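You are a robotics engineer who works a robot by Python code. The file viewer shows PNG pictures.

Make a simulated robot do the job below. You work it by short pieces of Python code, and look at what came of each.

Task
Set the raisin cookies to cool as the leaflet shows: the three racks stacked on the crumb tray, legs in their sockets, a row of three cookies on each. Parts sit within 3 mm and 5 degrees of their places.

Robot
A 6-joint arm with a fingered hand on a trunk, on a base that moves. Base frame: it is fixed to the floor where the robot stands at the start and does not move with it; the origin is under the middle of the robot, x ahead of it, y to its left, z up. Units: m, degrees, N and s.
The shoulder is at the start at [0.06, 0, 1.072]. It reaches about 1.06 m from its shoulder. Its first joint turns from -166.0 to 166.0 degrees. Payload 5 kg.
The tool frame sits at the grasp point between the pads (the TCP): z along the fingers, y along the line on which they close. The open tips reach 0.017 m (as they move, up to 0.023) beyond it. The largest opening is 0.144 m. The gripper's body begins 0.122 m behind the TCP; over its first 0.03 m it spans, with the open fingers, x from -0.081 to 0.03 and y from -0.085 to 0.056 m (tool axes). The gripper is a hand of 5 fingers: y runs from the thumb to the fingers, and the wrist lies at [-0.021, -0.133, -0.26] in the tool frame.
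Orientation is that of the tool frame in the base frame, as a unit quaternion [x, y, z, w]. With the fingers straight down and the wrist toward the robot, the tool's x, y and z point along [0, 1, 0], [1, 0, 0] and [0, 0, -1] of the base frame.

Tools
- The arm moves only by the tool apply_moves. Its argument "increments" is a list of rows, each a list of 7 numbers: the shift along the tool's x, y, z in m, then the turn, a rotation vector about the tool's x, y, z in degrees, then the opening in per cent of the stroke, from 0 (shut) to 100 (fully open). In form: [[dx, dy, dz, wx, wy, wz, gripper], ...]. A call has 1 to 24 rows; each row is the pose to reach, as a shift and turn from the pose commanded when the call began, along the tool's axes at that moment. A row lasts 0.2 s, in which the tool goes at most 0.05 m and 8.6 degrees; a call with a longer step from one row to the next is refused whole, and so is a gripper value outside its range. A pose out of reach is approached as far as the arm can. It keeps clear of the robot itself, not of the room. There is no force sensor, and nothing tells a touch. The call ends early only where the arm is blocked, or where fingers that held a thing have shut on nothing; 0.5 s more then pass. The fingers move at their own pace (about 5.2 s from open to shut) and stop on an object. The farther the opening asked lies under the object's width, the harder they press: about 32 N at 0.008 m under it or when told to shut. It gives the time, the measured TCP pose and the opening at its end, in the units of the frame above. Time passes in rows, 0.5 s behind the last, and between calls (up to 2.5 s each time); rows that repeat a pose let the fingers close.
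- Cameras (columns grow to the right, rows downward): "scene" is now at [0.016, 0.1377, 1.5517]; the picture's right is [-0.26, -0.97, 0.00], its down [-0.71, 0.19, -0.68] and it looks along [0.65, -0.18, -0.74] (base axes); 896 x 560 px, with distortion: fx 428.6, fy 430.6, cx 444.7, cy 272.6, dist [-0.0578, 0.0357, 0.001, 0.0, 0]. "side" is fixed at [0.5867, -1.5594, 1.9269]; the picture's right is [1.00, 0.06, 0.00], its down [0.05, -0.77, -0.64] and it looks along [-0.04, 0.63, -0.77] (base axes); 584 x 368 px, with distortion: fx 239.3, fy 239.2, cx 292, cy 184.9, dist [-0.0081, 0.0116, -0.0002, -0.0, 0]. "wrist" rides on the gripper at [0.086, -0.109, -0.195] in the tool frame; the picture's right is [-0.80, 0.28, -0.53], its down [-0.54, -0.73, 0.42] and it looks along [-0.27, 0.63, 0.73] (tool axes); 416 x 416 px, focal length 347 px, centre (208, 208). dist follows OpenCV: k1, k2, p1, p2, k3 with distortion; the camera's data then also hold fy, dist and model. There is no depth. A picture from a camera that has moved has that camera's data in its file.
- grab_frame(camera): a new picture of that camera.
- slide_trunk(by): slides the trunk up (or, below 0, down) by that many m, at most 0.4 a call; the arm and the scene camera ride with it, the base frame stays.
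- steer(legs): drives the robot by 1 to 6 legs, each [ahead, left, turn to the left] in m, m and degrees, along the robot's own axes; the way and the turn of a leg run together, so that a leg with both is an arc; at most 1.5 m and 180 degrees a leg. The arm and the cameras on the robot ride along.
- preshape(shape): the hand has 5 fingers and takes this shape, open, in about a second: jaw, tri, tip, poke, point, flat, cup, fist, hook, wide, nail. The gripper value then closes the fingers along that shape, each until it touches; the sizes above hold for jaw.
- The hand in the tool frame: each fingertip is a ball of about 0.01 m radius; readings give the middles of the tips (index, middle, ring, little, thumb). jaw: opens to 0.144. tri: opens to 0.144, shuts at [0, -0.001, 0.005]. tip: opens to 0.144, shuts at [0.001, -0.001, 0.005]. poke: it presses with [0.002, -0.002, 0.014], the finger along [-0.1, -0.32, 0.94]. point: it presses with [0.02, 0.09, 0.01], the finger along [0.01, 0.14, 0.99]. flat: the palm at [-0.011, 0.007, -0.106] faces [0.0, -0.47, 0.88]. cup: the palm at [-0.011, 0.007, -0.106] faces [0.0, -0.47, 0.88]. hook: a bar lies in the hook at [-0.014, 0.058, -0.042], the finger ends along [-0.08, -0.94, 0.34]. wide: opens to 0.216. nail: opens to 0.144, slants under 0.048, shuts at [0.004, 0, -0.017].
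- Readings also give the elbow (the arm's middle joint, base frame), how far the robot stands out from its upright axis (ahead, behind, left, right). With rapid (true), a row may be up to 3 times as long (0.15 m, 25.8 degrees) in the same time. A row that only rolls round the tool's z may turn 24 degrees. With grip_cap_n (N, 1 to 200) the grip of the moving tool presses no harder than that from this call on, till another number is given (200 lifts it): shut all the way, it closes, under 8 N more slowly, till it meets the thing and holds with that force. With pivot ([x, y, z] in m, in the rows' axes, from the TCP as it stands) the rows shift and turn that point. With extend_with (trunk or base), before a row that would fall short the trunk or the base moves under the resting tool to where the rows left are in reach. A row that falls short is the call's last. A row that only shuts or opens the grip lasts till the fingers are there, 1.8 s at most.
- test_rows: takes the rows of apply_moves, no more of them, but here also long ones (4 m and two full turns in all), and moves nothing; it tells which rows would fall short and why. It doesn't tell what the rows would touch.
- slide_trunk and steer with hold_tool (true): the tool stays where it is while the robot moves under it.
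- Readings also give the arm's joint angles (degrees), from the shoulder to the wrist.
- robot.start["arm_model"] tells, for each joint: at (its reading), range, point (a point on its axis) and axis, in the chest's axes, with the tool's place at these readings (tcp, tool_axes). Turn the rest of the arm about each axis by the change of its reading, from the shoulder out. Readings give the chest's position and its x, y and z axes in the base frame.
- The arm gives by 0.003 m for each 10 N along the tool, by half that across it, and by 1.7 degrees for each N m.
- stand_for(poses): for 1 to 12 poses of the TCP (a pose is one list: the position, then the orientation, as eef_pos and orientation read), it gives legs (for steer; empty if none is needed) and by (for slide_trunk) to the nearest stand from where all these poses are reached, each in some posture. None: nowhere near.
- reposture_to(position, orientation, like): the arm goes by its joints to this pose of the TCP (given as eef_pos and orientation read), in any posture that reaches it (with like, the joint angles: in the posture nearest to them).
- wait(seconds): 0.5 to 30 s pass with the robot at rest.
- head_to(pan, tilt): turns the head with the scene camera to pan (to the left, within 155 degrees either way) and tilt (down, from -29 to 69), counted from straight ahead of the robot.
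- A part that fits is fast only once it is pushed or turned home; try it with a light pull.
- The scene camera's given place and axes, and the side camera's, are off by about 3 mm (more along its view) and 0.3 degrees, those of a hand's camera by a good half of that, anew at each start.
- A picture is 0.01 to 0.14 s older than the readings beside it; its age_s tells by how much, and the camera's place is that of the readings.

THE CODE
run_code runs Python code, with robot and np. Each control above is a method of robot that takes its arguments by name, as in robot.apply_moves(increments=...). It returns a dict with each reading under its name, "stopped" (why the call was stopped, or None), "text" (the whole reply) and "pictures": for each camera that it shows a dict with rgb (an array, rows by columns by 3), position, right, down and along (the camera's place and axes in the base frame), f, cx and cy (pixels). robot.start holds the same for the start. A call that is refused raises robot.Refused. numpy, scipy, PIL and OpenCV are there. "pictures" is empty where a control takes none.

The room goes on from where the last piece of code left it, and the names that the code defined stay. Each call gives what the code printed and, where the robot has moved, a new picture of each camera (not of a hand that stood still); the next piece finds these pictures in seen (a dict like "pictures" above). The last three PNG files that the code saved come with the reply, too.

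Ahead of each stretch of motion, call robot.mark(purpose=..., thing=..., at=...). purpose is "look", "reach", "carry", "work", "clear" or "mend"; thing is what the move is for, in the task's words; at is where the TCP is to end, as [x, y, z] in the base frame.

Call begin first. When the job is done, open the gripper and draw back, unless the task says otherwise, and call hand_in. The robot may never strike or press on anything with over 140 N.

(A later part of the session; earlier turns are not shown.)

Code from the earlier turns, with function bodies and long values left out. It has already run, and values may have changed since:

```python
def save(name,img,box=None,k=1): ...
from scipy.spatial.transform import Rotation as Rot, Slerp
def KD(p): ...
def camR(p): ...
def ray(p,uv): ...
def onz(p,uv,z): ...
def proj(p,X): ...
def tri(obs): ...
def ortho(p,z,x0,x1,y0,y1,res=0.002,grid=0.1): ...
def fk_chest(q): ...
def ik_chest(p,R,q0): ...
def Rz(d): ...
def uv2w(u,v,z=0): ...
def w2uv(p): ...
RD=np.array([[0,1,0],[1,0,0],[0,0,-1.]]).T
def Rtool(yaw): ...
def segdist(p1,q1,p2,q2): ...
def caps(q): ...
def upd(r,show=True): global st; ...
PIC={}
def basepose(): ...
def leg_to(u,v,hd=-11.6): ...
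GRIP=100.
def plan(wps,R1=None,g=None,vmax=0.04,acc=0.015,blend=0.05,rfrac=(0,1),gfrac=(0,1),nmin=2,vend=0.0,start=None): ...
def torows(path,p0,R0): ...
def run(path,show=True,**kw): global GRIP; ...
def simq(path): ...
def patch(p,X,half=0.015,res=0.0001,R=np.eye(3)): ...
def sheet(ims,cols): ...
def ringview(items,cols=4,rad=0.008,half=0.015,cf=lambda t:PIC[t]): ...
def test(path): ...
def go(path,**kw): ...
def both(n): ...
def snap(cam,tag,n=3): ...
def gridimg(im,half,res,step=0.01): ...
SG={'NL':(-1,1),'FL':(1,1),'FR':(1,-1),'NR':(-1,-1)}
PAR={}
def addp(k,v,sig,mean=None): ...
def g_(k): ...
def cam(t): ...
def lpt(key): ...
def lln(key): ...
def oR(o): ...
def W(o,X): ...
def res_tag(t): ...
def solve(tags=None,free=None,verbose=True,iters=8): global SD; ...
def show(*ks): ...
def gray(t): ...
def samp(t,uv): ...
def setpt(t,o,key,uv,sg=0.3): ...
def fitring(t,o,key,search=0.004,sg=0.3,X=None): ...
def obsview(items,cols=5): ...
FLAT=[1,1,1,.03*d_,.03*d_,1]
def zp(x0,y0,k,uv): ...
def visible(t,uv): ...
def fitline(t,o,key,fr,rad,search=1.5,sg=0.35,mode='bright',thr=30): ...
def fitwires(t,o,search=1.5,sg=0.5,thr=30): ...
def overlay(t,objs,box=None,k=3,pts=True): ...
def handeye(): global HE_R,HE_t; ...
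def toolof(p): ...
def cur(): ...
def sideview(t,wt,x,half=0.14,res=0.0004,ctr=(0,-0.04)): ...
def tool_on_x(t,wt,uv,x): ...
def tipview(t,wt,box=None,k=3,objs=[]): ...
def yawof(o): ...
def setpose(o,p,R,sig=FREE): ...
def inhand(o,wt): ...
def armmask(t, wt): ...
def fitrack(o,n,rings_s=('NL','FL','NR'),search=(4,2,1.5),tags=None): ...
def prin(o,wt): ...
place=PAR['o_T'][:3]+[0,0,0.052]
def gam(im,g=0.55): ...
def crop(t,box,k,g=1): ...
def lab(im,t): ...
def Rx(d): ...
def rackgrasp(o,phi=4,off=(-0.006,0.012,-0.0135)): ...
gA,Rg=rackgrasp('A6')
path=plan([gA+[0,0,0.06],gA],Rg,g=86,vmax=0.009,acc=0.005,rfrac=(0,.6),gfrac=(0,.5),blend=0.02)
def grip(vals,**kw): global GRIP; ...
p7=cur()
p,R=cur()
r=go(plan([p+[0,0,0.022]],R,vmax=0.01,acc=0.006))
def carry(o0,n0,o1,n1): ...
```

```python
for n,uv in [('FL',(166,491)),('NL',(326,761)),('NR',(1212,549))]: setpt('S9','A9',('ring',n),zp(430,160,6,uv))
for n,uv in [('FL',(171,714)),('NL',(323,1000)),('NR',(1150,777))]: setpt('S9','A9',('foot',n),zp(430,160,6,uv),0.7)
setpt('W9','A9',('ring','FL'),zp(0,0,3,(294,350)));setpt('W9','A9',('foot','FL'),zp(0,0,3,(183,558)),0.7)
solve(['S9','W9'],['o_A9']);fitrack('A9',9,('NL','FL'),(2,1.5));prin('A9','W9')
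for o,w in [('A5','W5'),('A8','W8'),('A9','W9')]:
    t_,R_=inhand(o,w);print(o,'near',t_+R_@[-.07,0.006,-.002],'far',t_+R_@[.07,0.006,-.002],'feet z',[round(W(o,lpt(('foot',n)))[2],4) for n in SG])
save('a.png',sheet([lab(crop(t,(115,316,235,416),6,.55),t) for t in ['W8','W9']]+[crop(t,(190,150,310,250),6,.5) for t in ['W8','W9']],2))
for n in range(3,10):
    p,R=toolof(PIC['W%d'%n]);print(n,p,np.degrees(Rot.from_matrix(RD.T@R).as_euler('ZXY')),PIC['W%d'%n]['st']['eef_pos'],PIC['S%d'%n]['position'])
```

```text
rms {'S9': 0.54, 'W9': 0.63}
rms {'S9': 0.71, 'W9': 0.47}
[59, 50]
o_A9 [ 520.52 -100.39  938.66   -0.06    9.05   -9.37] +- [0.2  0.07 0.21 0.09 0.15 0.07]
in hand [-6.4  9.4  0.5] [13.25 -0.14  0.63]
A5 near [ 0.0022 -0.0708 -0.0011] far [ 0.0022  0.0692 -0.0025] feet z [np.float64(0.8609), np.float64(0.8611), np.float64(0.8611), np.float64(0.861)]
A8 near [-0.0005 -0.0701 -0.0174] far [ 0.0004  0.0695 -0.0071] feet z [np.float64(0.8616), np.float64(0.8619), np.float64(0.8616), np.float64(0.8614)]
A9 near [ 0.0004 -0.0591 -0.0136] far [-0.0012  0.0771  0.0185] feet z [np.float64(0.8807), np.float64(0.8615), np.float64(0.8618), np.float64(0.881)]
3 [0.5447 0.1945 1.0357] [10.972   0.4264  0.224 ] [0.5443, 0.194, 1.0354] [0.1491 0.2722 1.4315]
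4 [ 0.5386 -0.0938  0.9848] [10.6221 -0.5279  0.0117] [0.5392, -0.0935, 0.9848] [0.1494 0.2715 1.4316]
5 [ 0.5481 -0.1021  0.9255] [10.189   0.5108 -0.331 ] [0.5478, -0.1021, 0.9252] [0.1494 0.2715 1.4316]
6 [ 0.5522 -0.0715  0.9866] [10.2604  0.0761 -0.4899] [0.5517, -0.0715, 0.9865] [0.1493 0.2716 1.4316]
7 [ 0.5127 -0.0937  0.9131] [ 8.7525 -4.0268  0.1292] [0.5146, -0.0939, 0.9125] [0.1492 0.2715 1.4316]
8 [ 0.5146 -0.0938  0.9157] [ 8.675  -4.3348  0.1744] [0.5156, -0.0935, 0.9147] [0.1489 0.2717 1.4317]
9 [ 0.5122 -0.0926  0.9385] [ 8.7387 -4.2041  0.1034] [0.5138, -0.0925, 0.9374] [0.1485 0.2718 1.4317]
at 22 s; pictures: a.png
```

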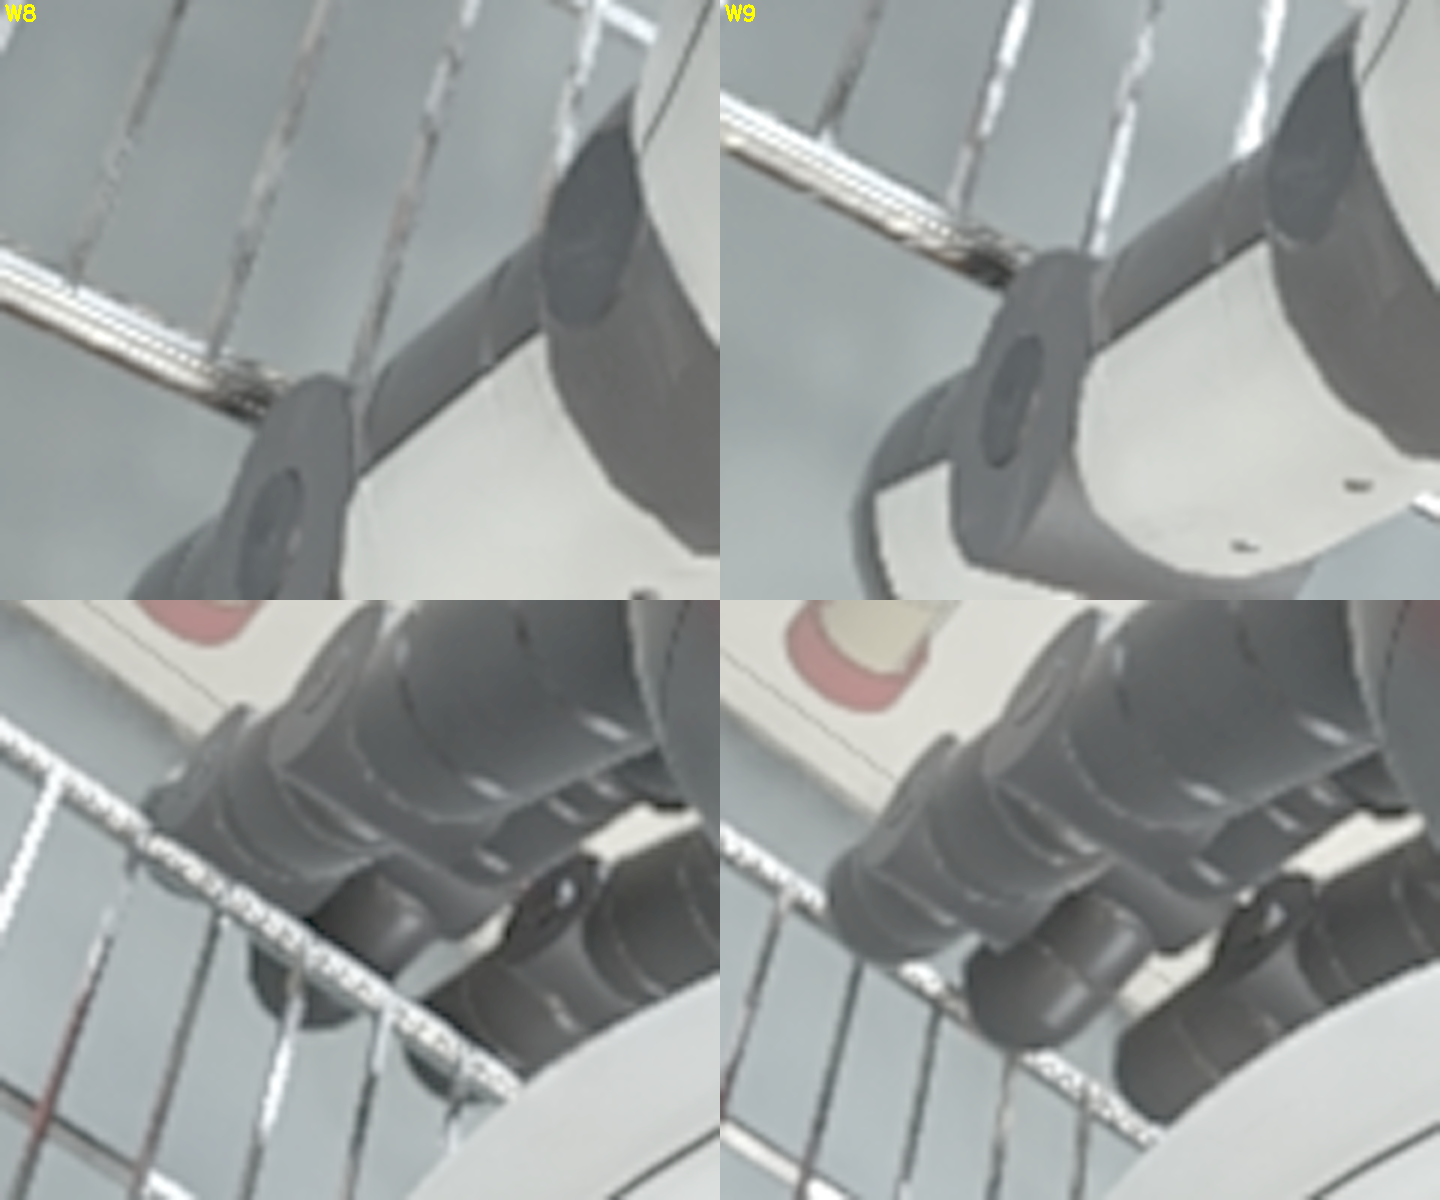

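```python
p,R=cur()
piv=(W('A9',lpt(('foot','FL')))+W('A9',lpt(('foot','FR'))))/2;ax=oR('A9')[:,1]
def about(p,R,ang):
    Q=Rot.from_rotvec(ax*np.radians(ang)).as_matrix();return piv+Q@(p-piv),Q@R
pa,Ra=about(PAR['o_A9'][:3],oR('A9'),-9.05);setpose('A10',[pa[0],pa[1],0.9295],Rz(yawof('A9')),FLAT);print(pa)
path=[]
for f in [.12,.37,.65,.88,1]:
    a,b=about(p,R,-8.5*f);path.append((a+[0,0,.002*f],b,54))
a,b,_=path[-1];path.append((a,b,74))
gA,Rg=rackgrasp('A10',6,(-0.006,0,-0.0063))
G0=GRIP;GRIP=74;path+=plan([gA],Rg,g=76,vmax=0.01,acc=0.005,start=(a,b),nmin=4);GRIP=G0
robot.mark(purpose='mend',thing='first rack',at=gA.tolist())
print(simq(path))
r=go(path)
both(10)
save('a.png',tipview('W10','W10',objs=['A10']));prin('A10','W10');print(r['fingertips'])
```

```text
[ 0.5092 -0.0985  0.9299]
[[ 37. -24.   0. 135.  27.  50. -77.   0.]
 [ 39. -26.   0. 137.  31.  49. -82.   0.]
 [ 41. -27.   0. 139.  36.  49. -87.   0.]
 [ 42. -28.   0. 141.  40.  49. -91.   0.]
 [ 43. -28.   0. 142.  42.  49. -94.   0.]
 [ 43. -28.   0. 142.  42.  49. -94.   0.]
 [ 42. -28.   0. 141.  40.  49. -91.   0.]
 [ 40. -26.   0. 139.  37.  47. -87.   0.]
 [ 38. -25.   0. 138.  33.  47. -82.   0.]
 [ 38. -24.   0. 137.  31.  46. -79.   0.]]
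NOT RUN: would fall short: row 3, 4, 5, 6, 7, 8 (row 3: the arm would meet the robot's body; short by 0.005 m and 3.0 degrees; another posture of the arm reaches the last pose; with extend_with the robot looks for a place from which the rows are in reach)
fingertips at the last pose, as now bent (base frame): [[0.589, -0.099, 0.918], [0.586, -0.122, 0.919], [0.581, -0.145, 0.924], [0.571, -0.166, 0.945], [0.44, -0.082, 0.904]]
in hand [-6.3 -2.7  8.8] [ 4.2  -0.13  0.63]
Traceback (most recent call last):
  File "code27", line 17, in <module>
    save('a.png',tipview('W10','W10',objs=['A10']));prin('A10','W10');print(r['fingertips'])
                                                                            ~^^^^^^^^^^^^^^
TypeError: 'NoneType' object is not subscriptable
at 22 s; pictures: scene, wrist, side, a.png
```

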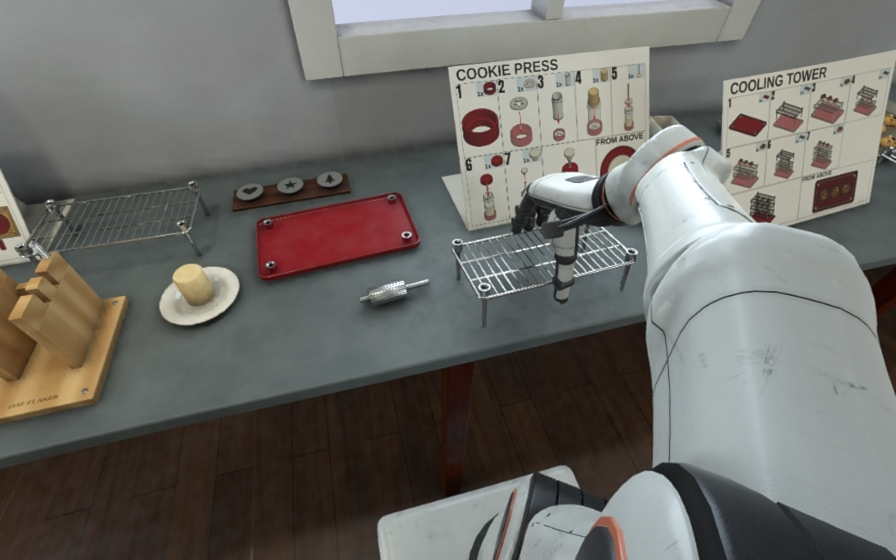

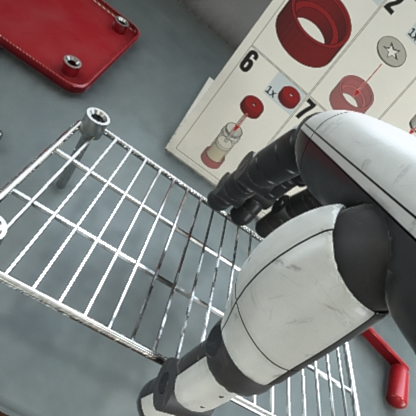

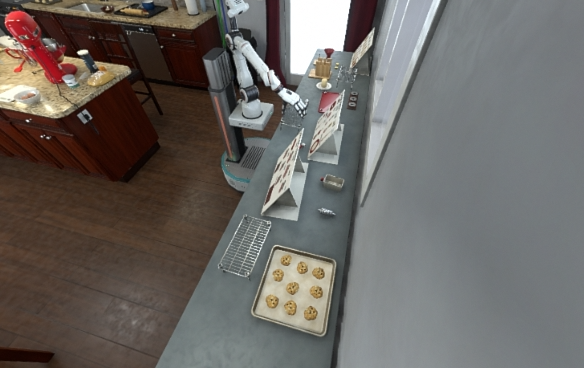

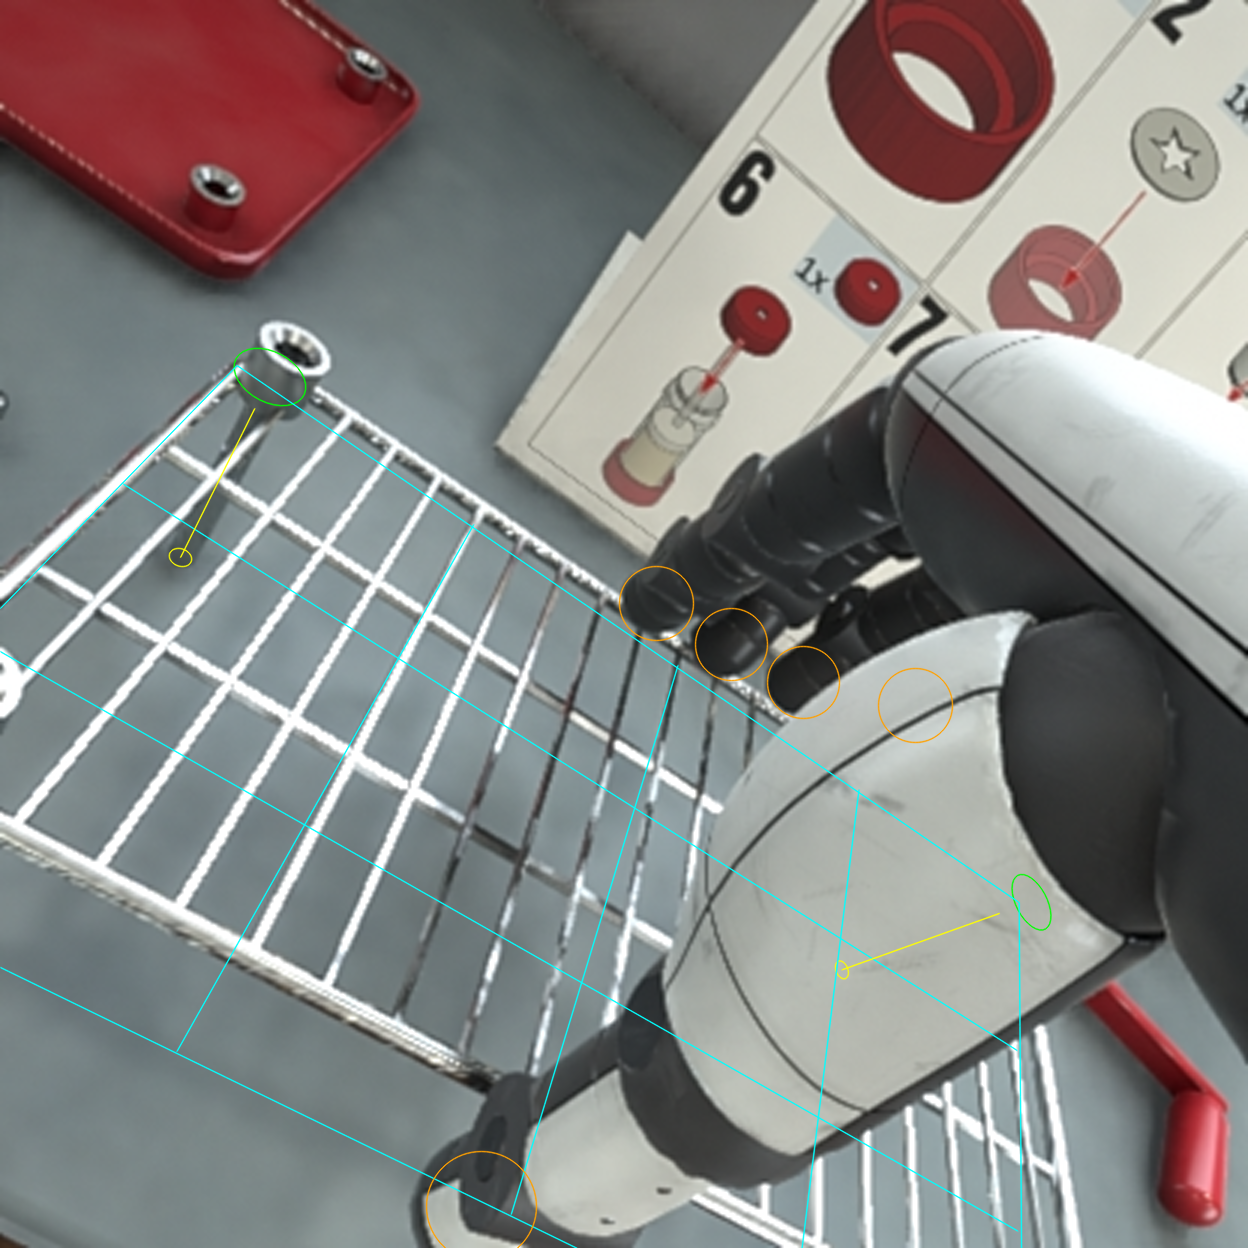

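```python
p,R=cur();path=[]
for f in [.5,1]:
    a,b=about(p,R,-2*f);path.append((a+[0,0,.002*f],b,54))
path.append((a,b,75))
r=go(path)
both(10)
fitrack('A10',10,('NL','FL'),(4,2,1.5))
save('a.png',tipview('W10','W10',objs=['A10']));prin('A10','W10');print(r['fingertips'],PIC['S10']['position'])
```

```text
t 23.5 rows 3 pos [0.5121, -0.0929, 0.9341] err mm [ 0.2 -1.1 -1.7] rot err [ 0.18  0.17 -0.12] w 0.1366 q [38.0, -24.3, 0.0, 135.5, 30.1, 48.8, -79.8] chest [0.1061, 0.1427, 0.9514]
rms {'S10': 0.31, 'W10': 0.22}
[68, 53]
o_A10 [513.99 -99.31 929.77   0.     0.    -9.42] +- [0.18 0.07 0.19 0.03 0.03 0.06]
in hand [-6.   4.1  3. ] [ 6.02 -0.26  0.56]
[[0.0089, 0.0764, 0.0055], [-0.0162, 0.0806, 0.0054], [-0.0389, 0.075, 0.0008], [-0.0614, 0.0739, -0.0221], [0.0003, -0.0786, 0.0036]] [0.1492 0.2715 1.4315]
at 24 s; pictures: scene, wrist, side, a.png
```

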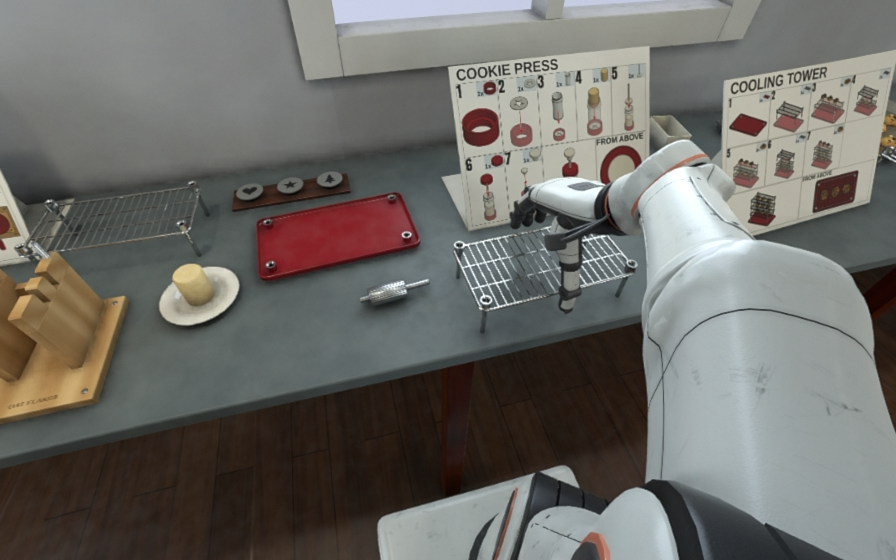

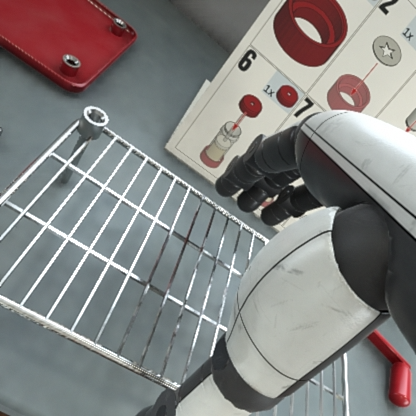

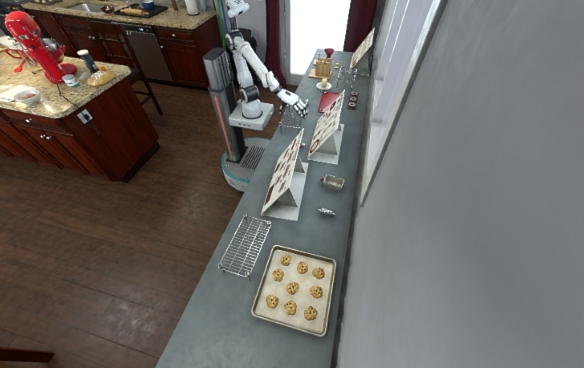

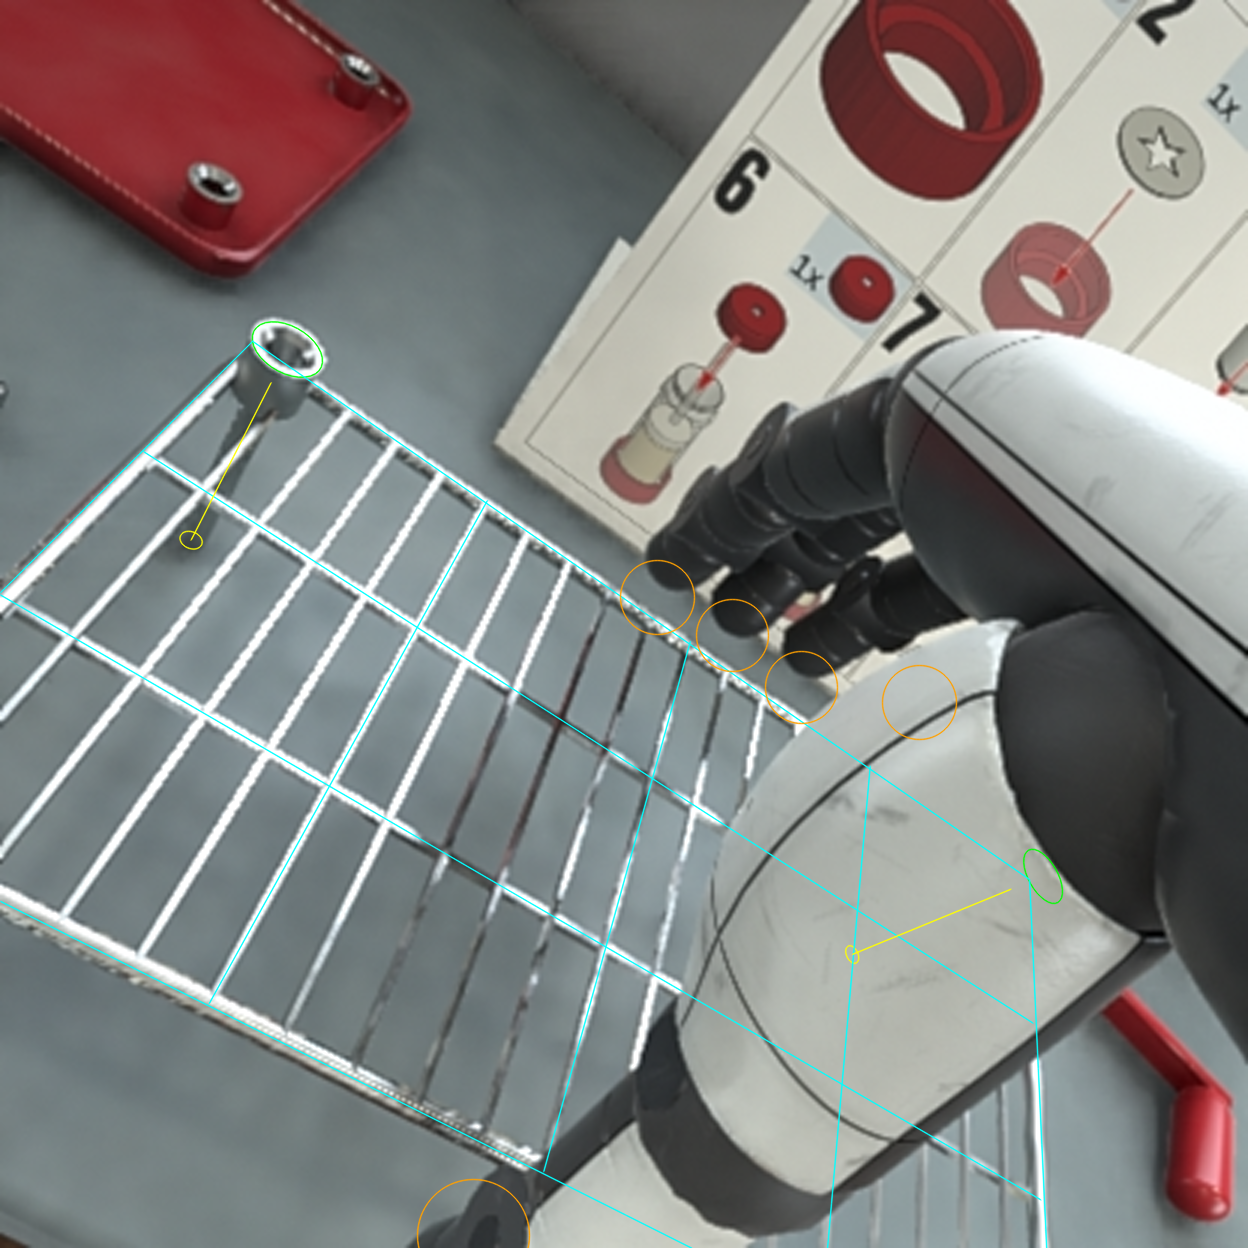

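```python
def tipsnow():
    r=robot.test_rows(increments=[[0,0,0,0,0,0,float(GRIP)]]);p,R=cur()
    return (np.array(r['fingertips at the last pose, as now bent (base frame)'])-p)@R
print(tipsnow());print(tool_on_x('W10','W10',zp(0,0,3,(763,440)),.0195),tool_on_x('W10','W10',zp(0,0,3,(697,500)),.0185),tool_on_x('W10','W10',zp(0,0,3,(680,557)),.0088),tool_on_x('W10','W10',zp(0,0,3,(485,1248)),.012))
gA,Rg=rackgrasp('A10',6,(-0.006,0,-0.0063))
r=go(plan([gA],Rg,vmax=0.01,acc=0.006))
snap('wrist','W11a');prin('A10','W11a')
p0=cur()
grip([50],grip_cap_n=24)
both(11);print((cur()[0]-p0[0])*1000,PIC['S11']['position'],tipsnow())
setpose('A11',PAR['o_A10'][:3],oR('A10'));fitrack('A11',11,('NL','FL'));prin('A11','W11')
save('a.png',tipview('W11','W11',objs=['A11']))
save('b.png',sheet([lab(crop(t,(115,316,235,416),6,.55),t) for t in ['W5','W11']]+[crop(t,(190,150,310,250),6,.5) for t in ['W5','W11']],2))
```

```text
[[ 0.0078  0.0908 -0.0001]
 [-0.0164  0.0914  0.0018]
 [-0.0401  0.0894 -0.0025]
 [-0.0592  0.0785 -0.0248]
 [ 0.0001 -0.0891 -0.    ]]
[ 0.0195  0.0857 -0.0497] [ 0.0185  0.0872 -0.0212] [0.0088 0.0885 0.0002] [ 0.012  -0.0843 -0.0285]
t 25.1 rows 4 pos [0.5149, -0.0922, 0.9209] err mm [-1.5  1.   1. ] rot err [0.17 0.26 0.08] w 0.162 q [36.7, -22.9, 0.0, 136.1, 30.7, 46.0, -78.3] chest [0.1064, 0.1425, 0.9514]
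in hand [-6.8  1.7 -7.1] [ 5.71 -0.13  0.08]
t 26.4 None w 0.142 [[0.0088, 0.0817, 0.0045], [-0.0158, 0.0806, 0.0045], [-0.0394, 0.0814, 0.0003], [-0.0596, 0.0697, -0.0211], [0.0004, -0.0837, 0.0013]]
[1.0384 0.1901 1.7721] [0.1489 0.2718 1.4317] [[ 0.0069  0.0835  0.0071]
 [-0.0177  0.0814  0.0078]
 [-0.041   0.0816  0.0028]
 [-0.0613  0.0707 -0.0184]
 [-0.0021 -0.0829  0.0066]]
rms {'S11': 0.54, 'W11': 0.3}
[65, 53]
o_A11 [515.19 -98.76 930.26   0.04   0.18 -10.07] +- [0.18 0.07 0.2  0.11 0.2  0.06]
in hand [-6.4  1.6 -5.9] [ 5.51 -0.18  0.74]
at 26 s; pictures: scene, wrist, side, a.png, b.png
```

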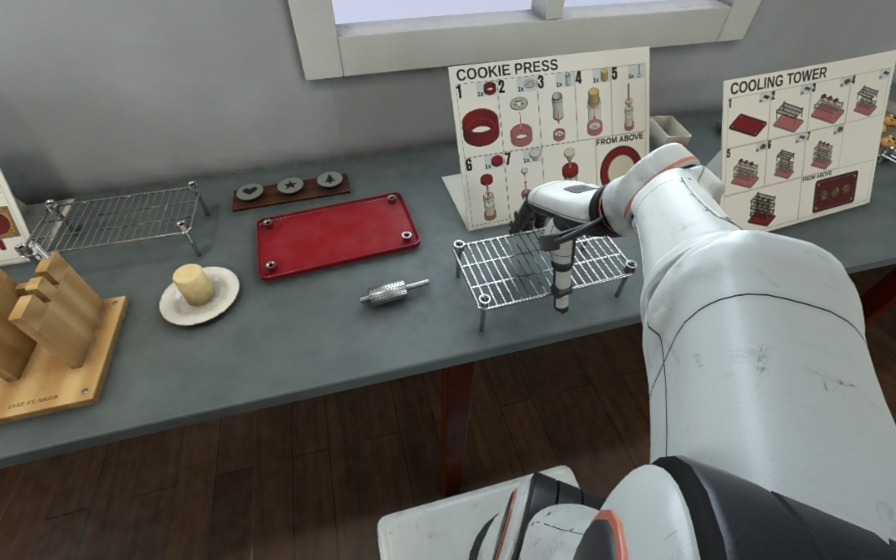

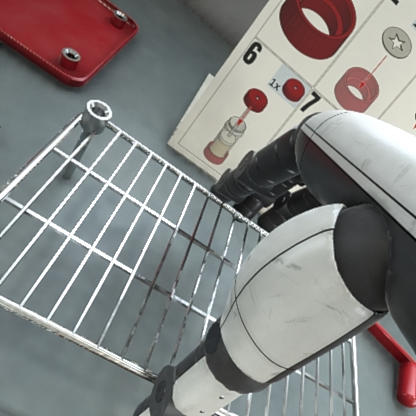

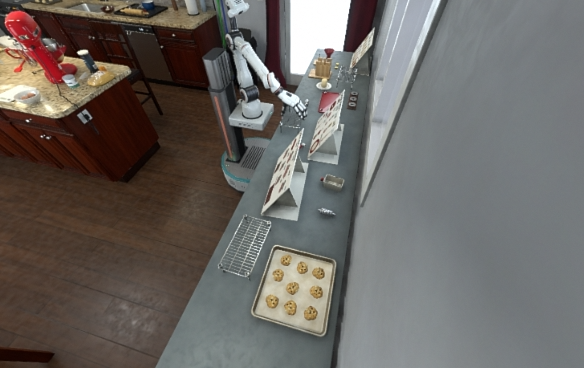

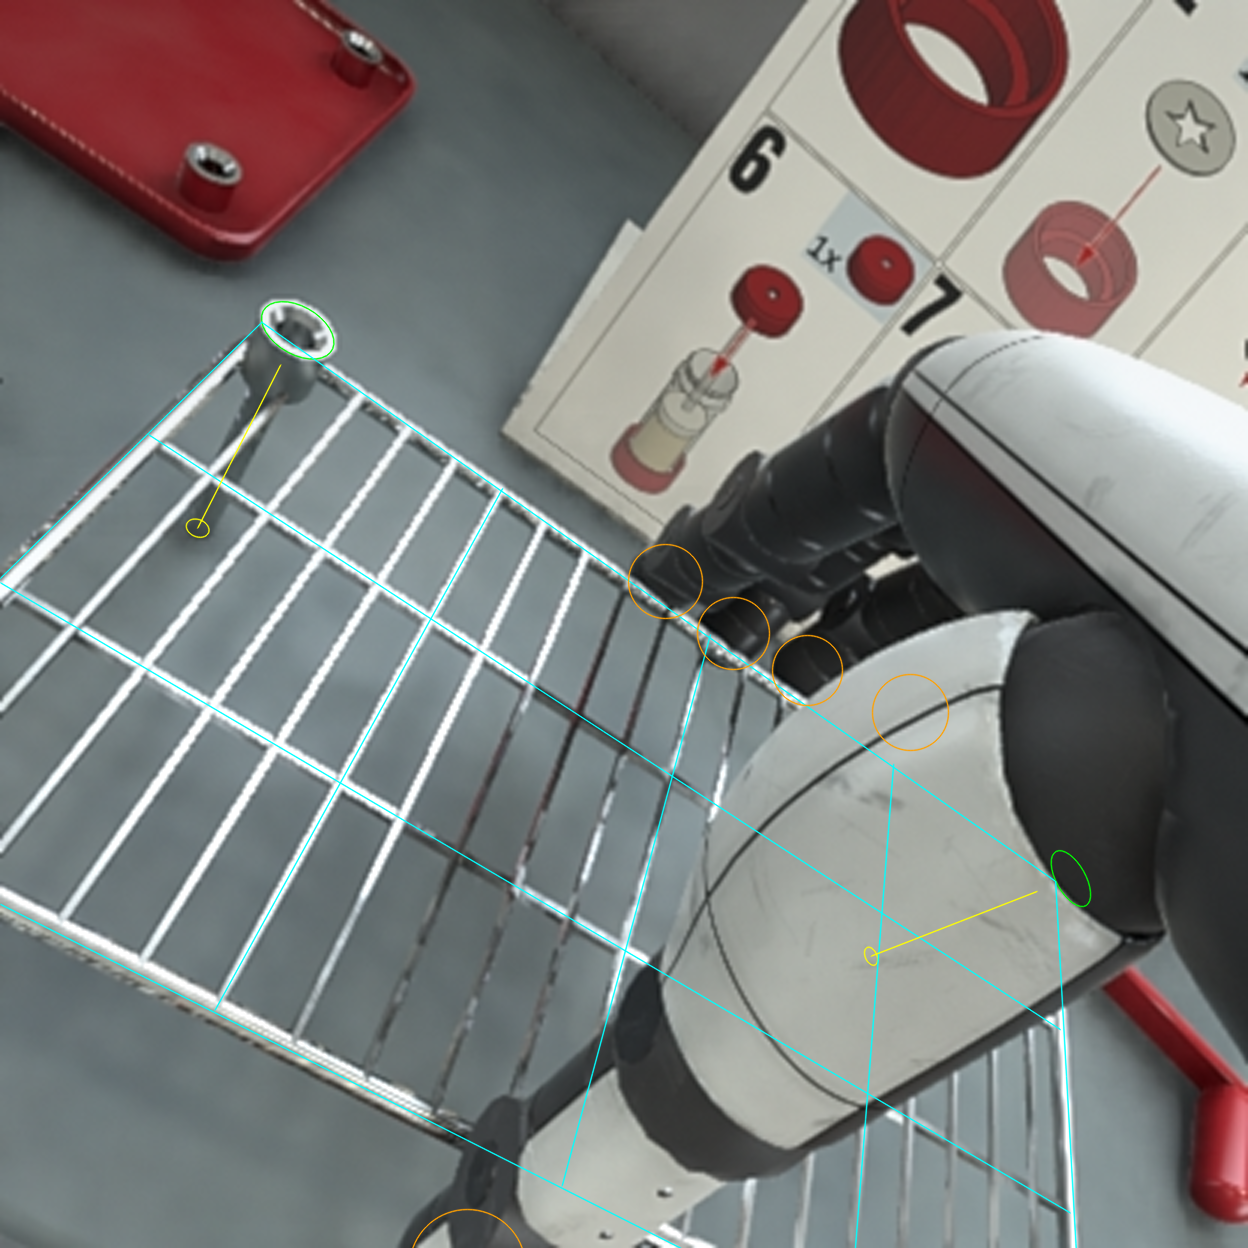

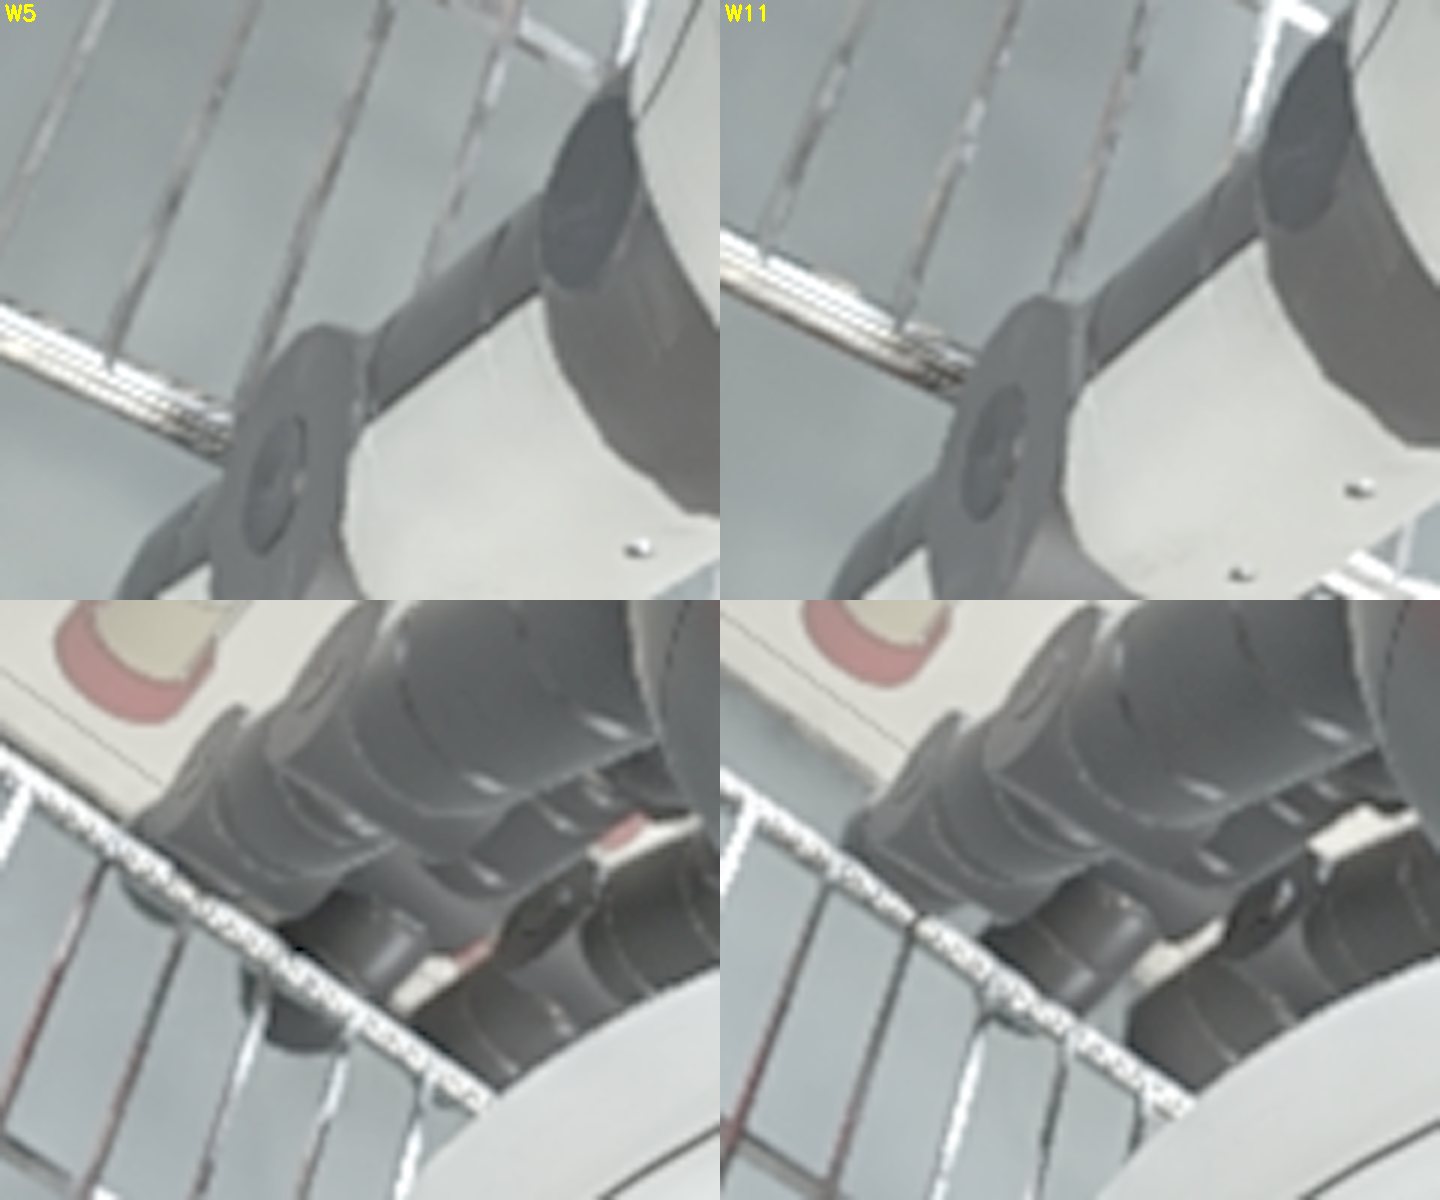

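```python
def rails(o,w):
    t_,R_=inhand(o,w);print(o,'near',((t_+R_@[-.07,0.006,-.002])*1000).round(1),'far',((t_+R_@[.07,0.006,-.002])*1000).round(1),'feet z',[float(round(W(o,lpt(('foot',n)))[2],4)) for n in SG])
rails('A11','W11')
robot.mark(purpose='carry',thing='first rack',at=place.tolist())
p,R=cur()
r=go(plan([p+[0,0,0.006]],R,vmax=0.003,acc=0.006));print(r['fingertips'])
both(12);carry('A11',11,'A12',12);fitrack('A12',12,('NL','FL'));prin('A12','W12');rails('A12','W12');print(PIC['S12']['position'])
save('a.png',tipview('W12','W12',objs=['A12']))
save('b.png',sheet([lab(crop(t,(115,316,235,416),6,.55),t) for t in ['W11','W12']]+[crop(t,(190,150,310,250),6,.5) for t in ['W11','W12']],2))
```

```text
A11 near [  0.5 -68.2 -10.6] far [-1.3 71.1  2.9] feet z [0.8623, 0.8619, 0.8617, 0.8621]
t 27.4 rows 3 pos [0.5168, -0.0945, 0.9264] err mm [ 0.7 -2.  -3.8] rot err [ 0.1  -0.44  0.03] w 0.1425 q [36.9, -22.8, 0.0, 135.3, 30.1, 46.8, -78.1] chest [0.1065, 0.1424, 0.9514]
[[0.0082, 0.0824, 0.0044], [-0.0158, 0.0806, 0.0045], [-0.0394, 0.0814, 0.0003], [-0.0586, 0.0669, -0.0196], [0.0013, -0.0843, 0.0027]]
rms {'S12': 0.28, 'W12': 0.27}
[69, 51]
o_A12 [ 515.87 -100.96  932.04   -0.87    0.16  -10.27] +- [0.19 0.07 0.2  0.11 0.2  0.06]
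in hand [-6.5  1.6 -5.5] [ 5.91 -1.27  0.92]
A12 near [  0.6 -68.1 -10.5] far [-1.8 71.1  3.8] feet z [0.862, 0.8617, 0.8655, 0.8659]
[0.1493 0.2715 1.4316]
at 27 s; pictures: scene, wrist, side, a.png, b.png
```

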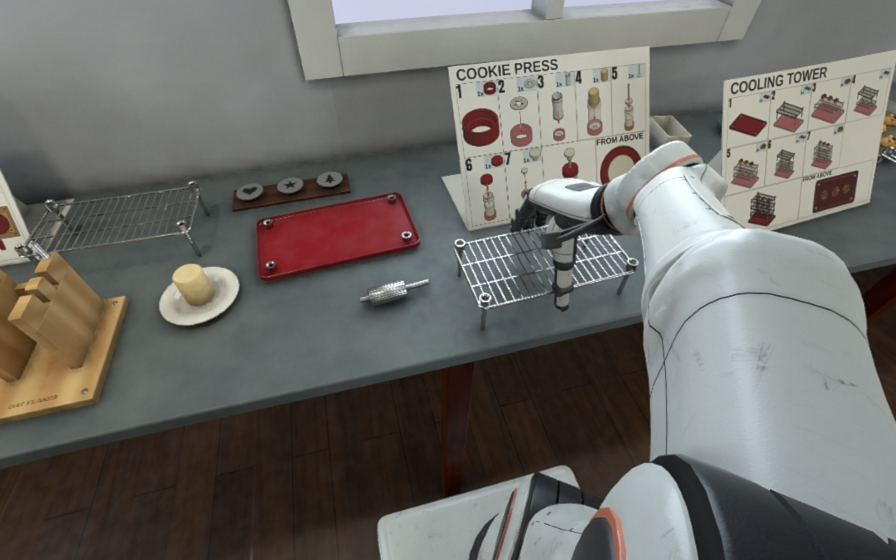

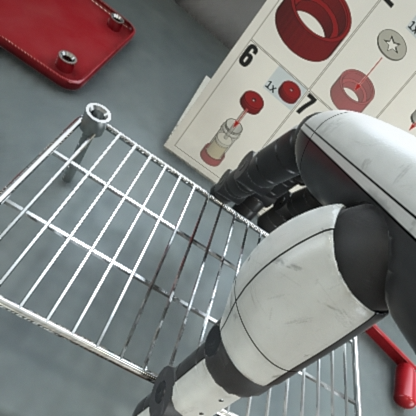

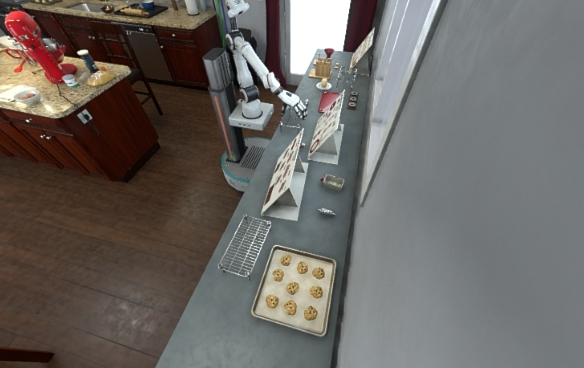

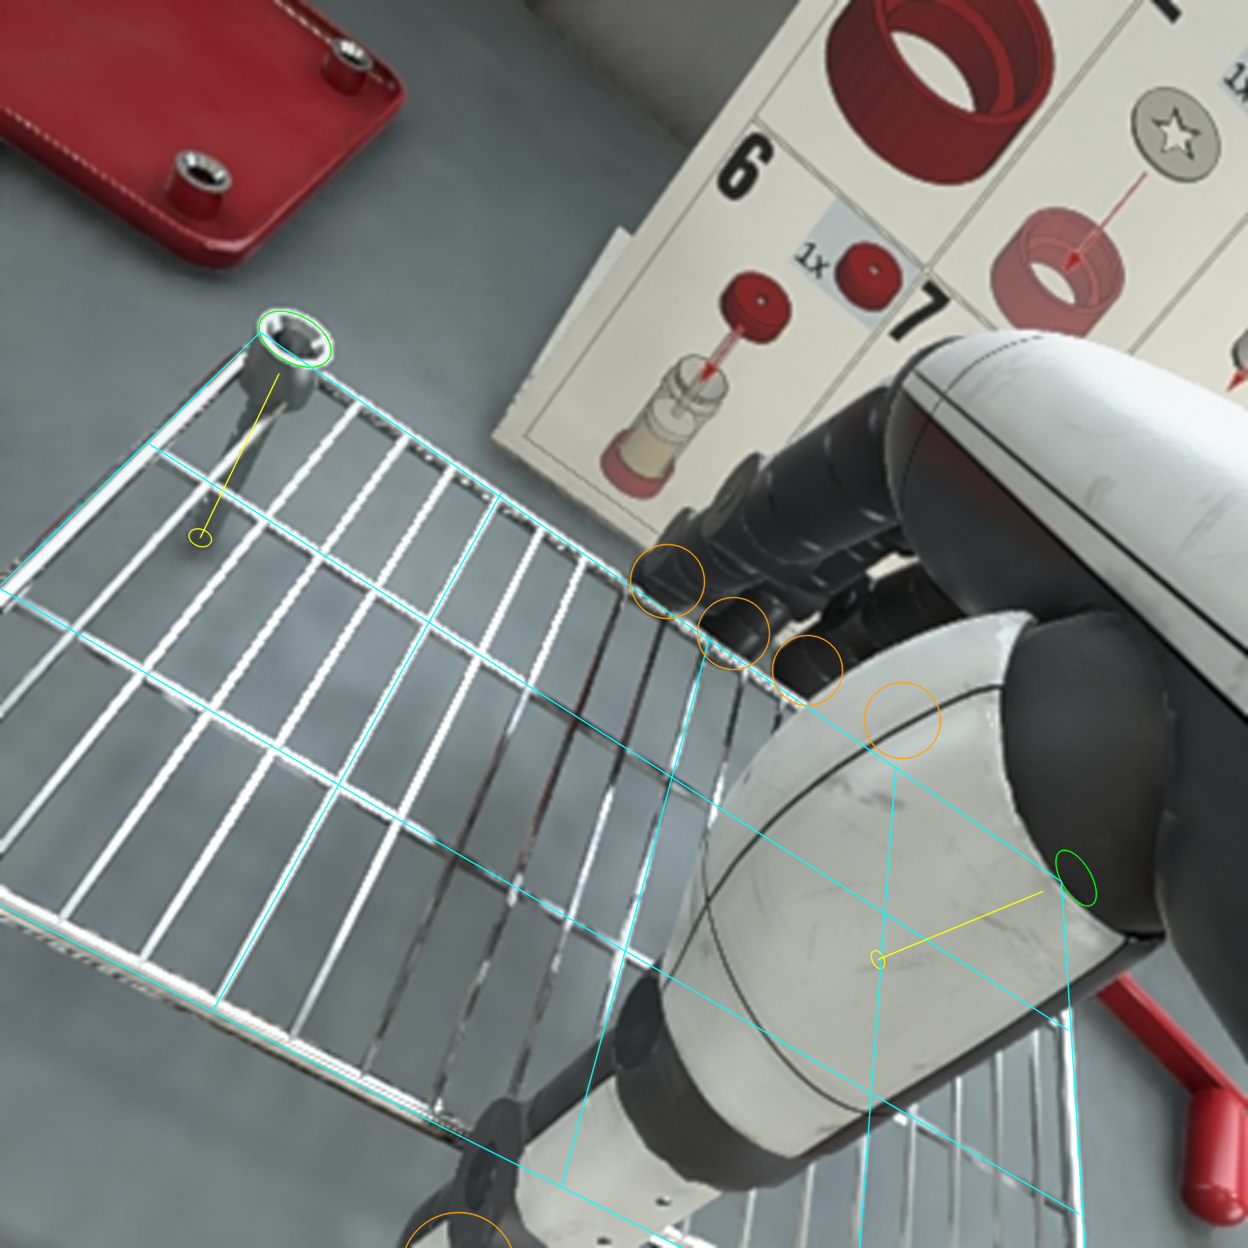

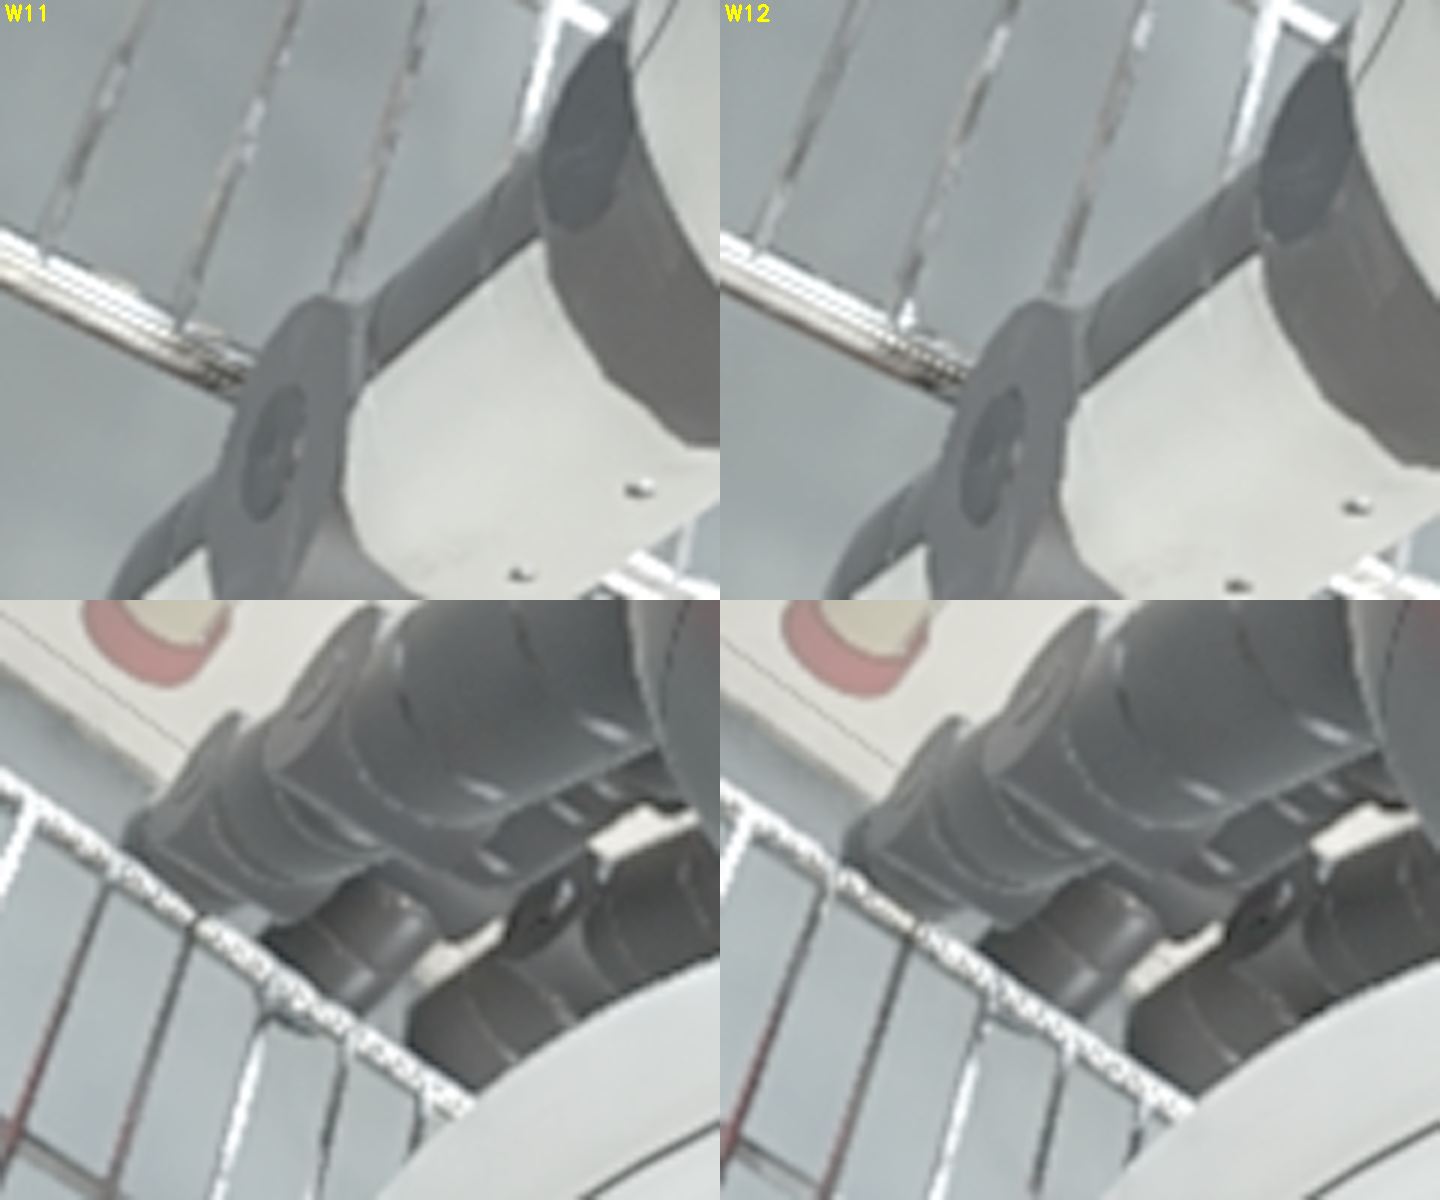

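```python
p,R=cur()
r=go(plan([p+[0,0,0.014]],R,vmax=0.005,acc=0.006));print(r['fingertips'])
both(13);carry('A12',12,'A13',13)
save('a.png',tipview('W13','W13',objs=['A13']))
fitrack('A13',13,('NL','FL'));prin('A13','W13');rails('A13','W13');print(PIC['S13']['position'])
save('b.png',tipview('S13','W13',(430,160,650,340),6,objs=['A13']))
```

```text
t 28.5 rows 4 pos [0.5148, -0.0945, 0.9376] err mm [ 0.   0.2 -3.2] rot err [-0.15  0.01  0.03] w 0.1423 q [36.8, -23.7, 0.0, 134.4, 28.2, 48.4, -76.6] chest [0.1065, 0.1425, 0.9514]
[[0.0078, 0.0812, 0.0049], [-0.0158, 0.0806, 0.0045], [-0.0394, 0.0814, 0.0003], [-0.0586, 0.0669, -0.0196], [0.0005, -0.0829, 0.003]]
rms {'S13': 0.24, 'W13': 0.22}
[71, 49]
o_A13 [ 516.29 -100.83  939.98   -5.19   -0.02  -10.34] +- [0.19 0.07 0.21 0.12 0.22 0.07]
in hand [-6.6  1.8 -2.6] [ 5.78 -5.45  0.8 ]
A13 near [  0.5 -68.   -7.1] far [-2.1 71.2  6.9] feet z [0.8606, 0.8606, 0.8834, 0.8834]
[0.1492 0.2715 1.4316]
at 29 s; pictures: scene, wrist, side, a.png, b.png
```

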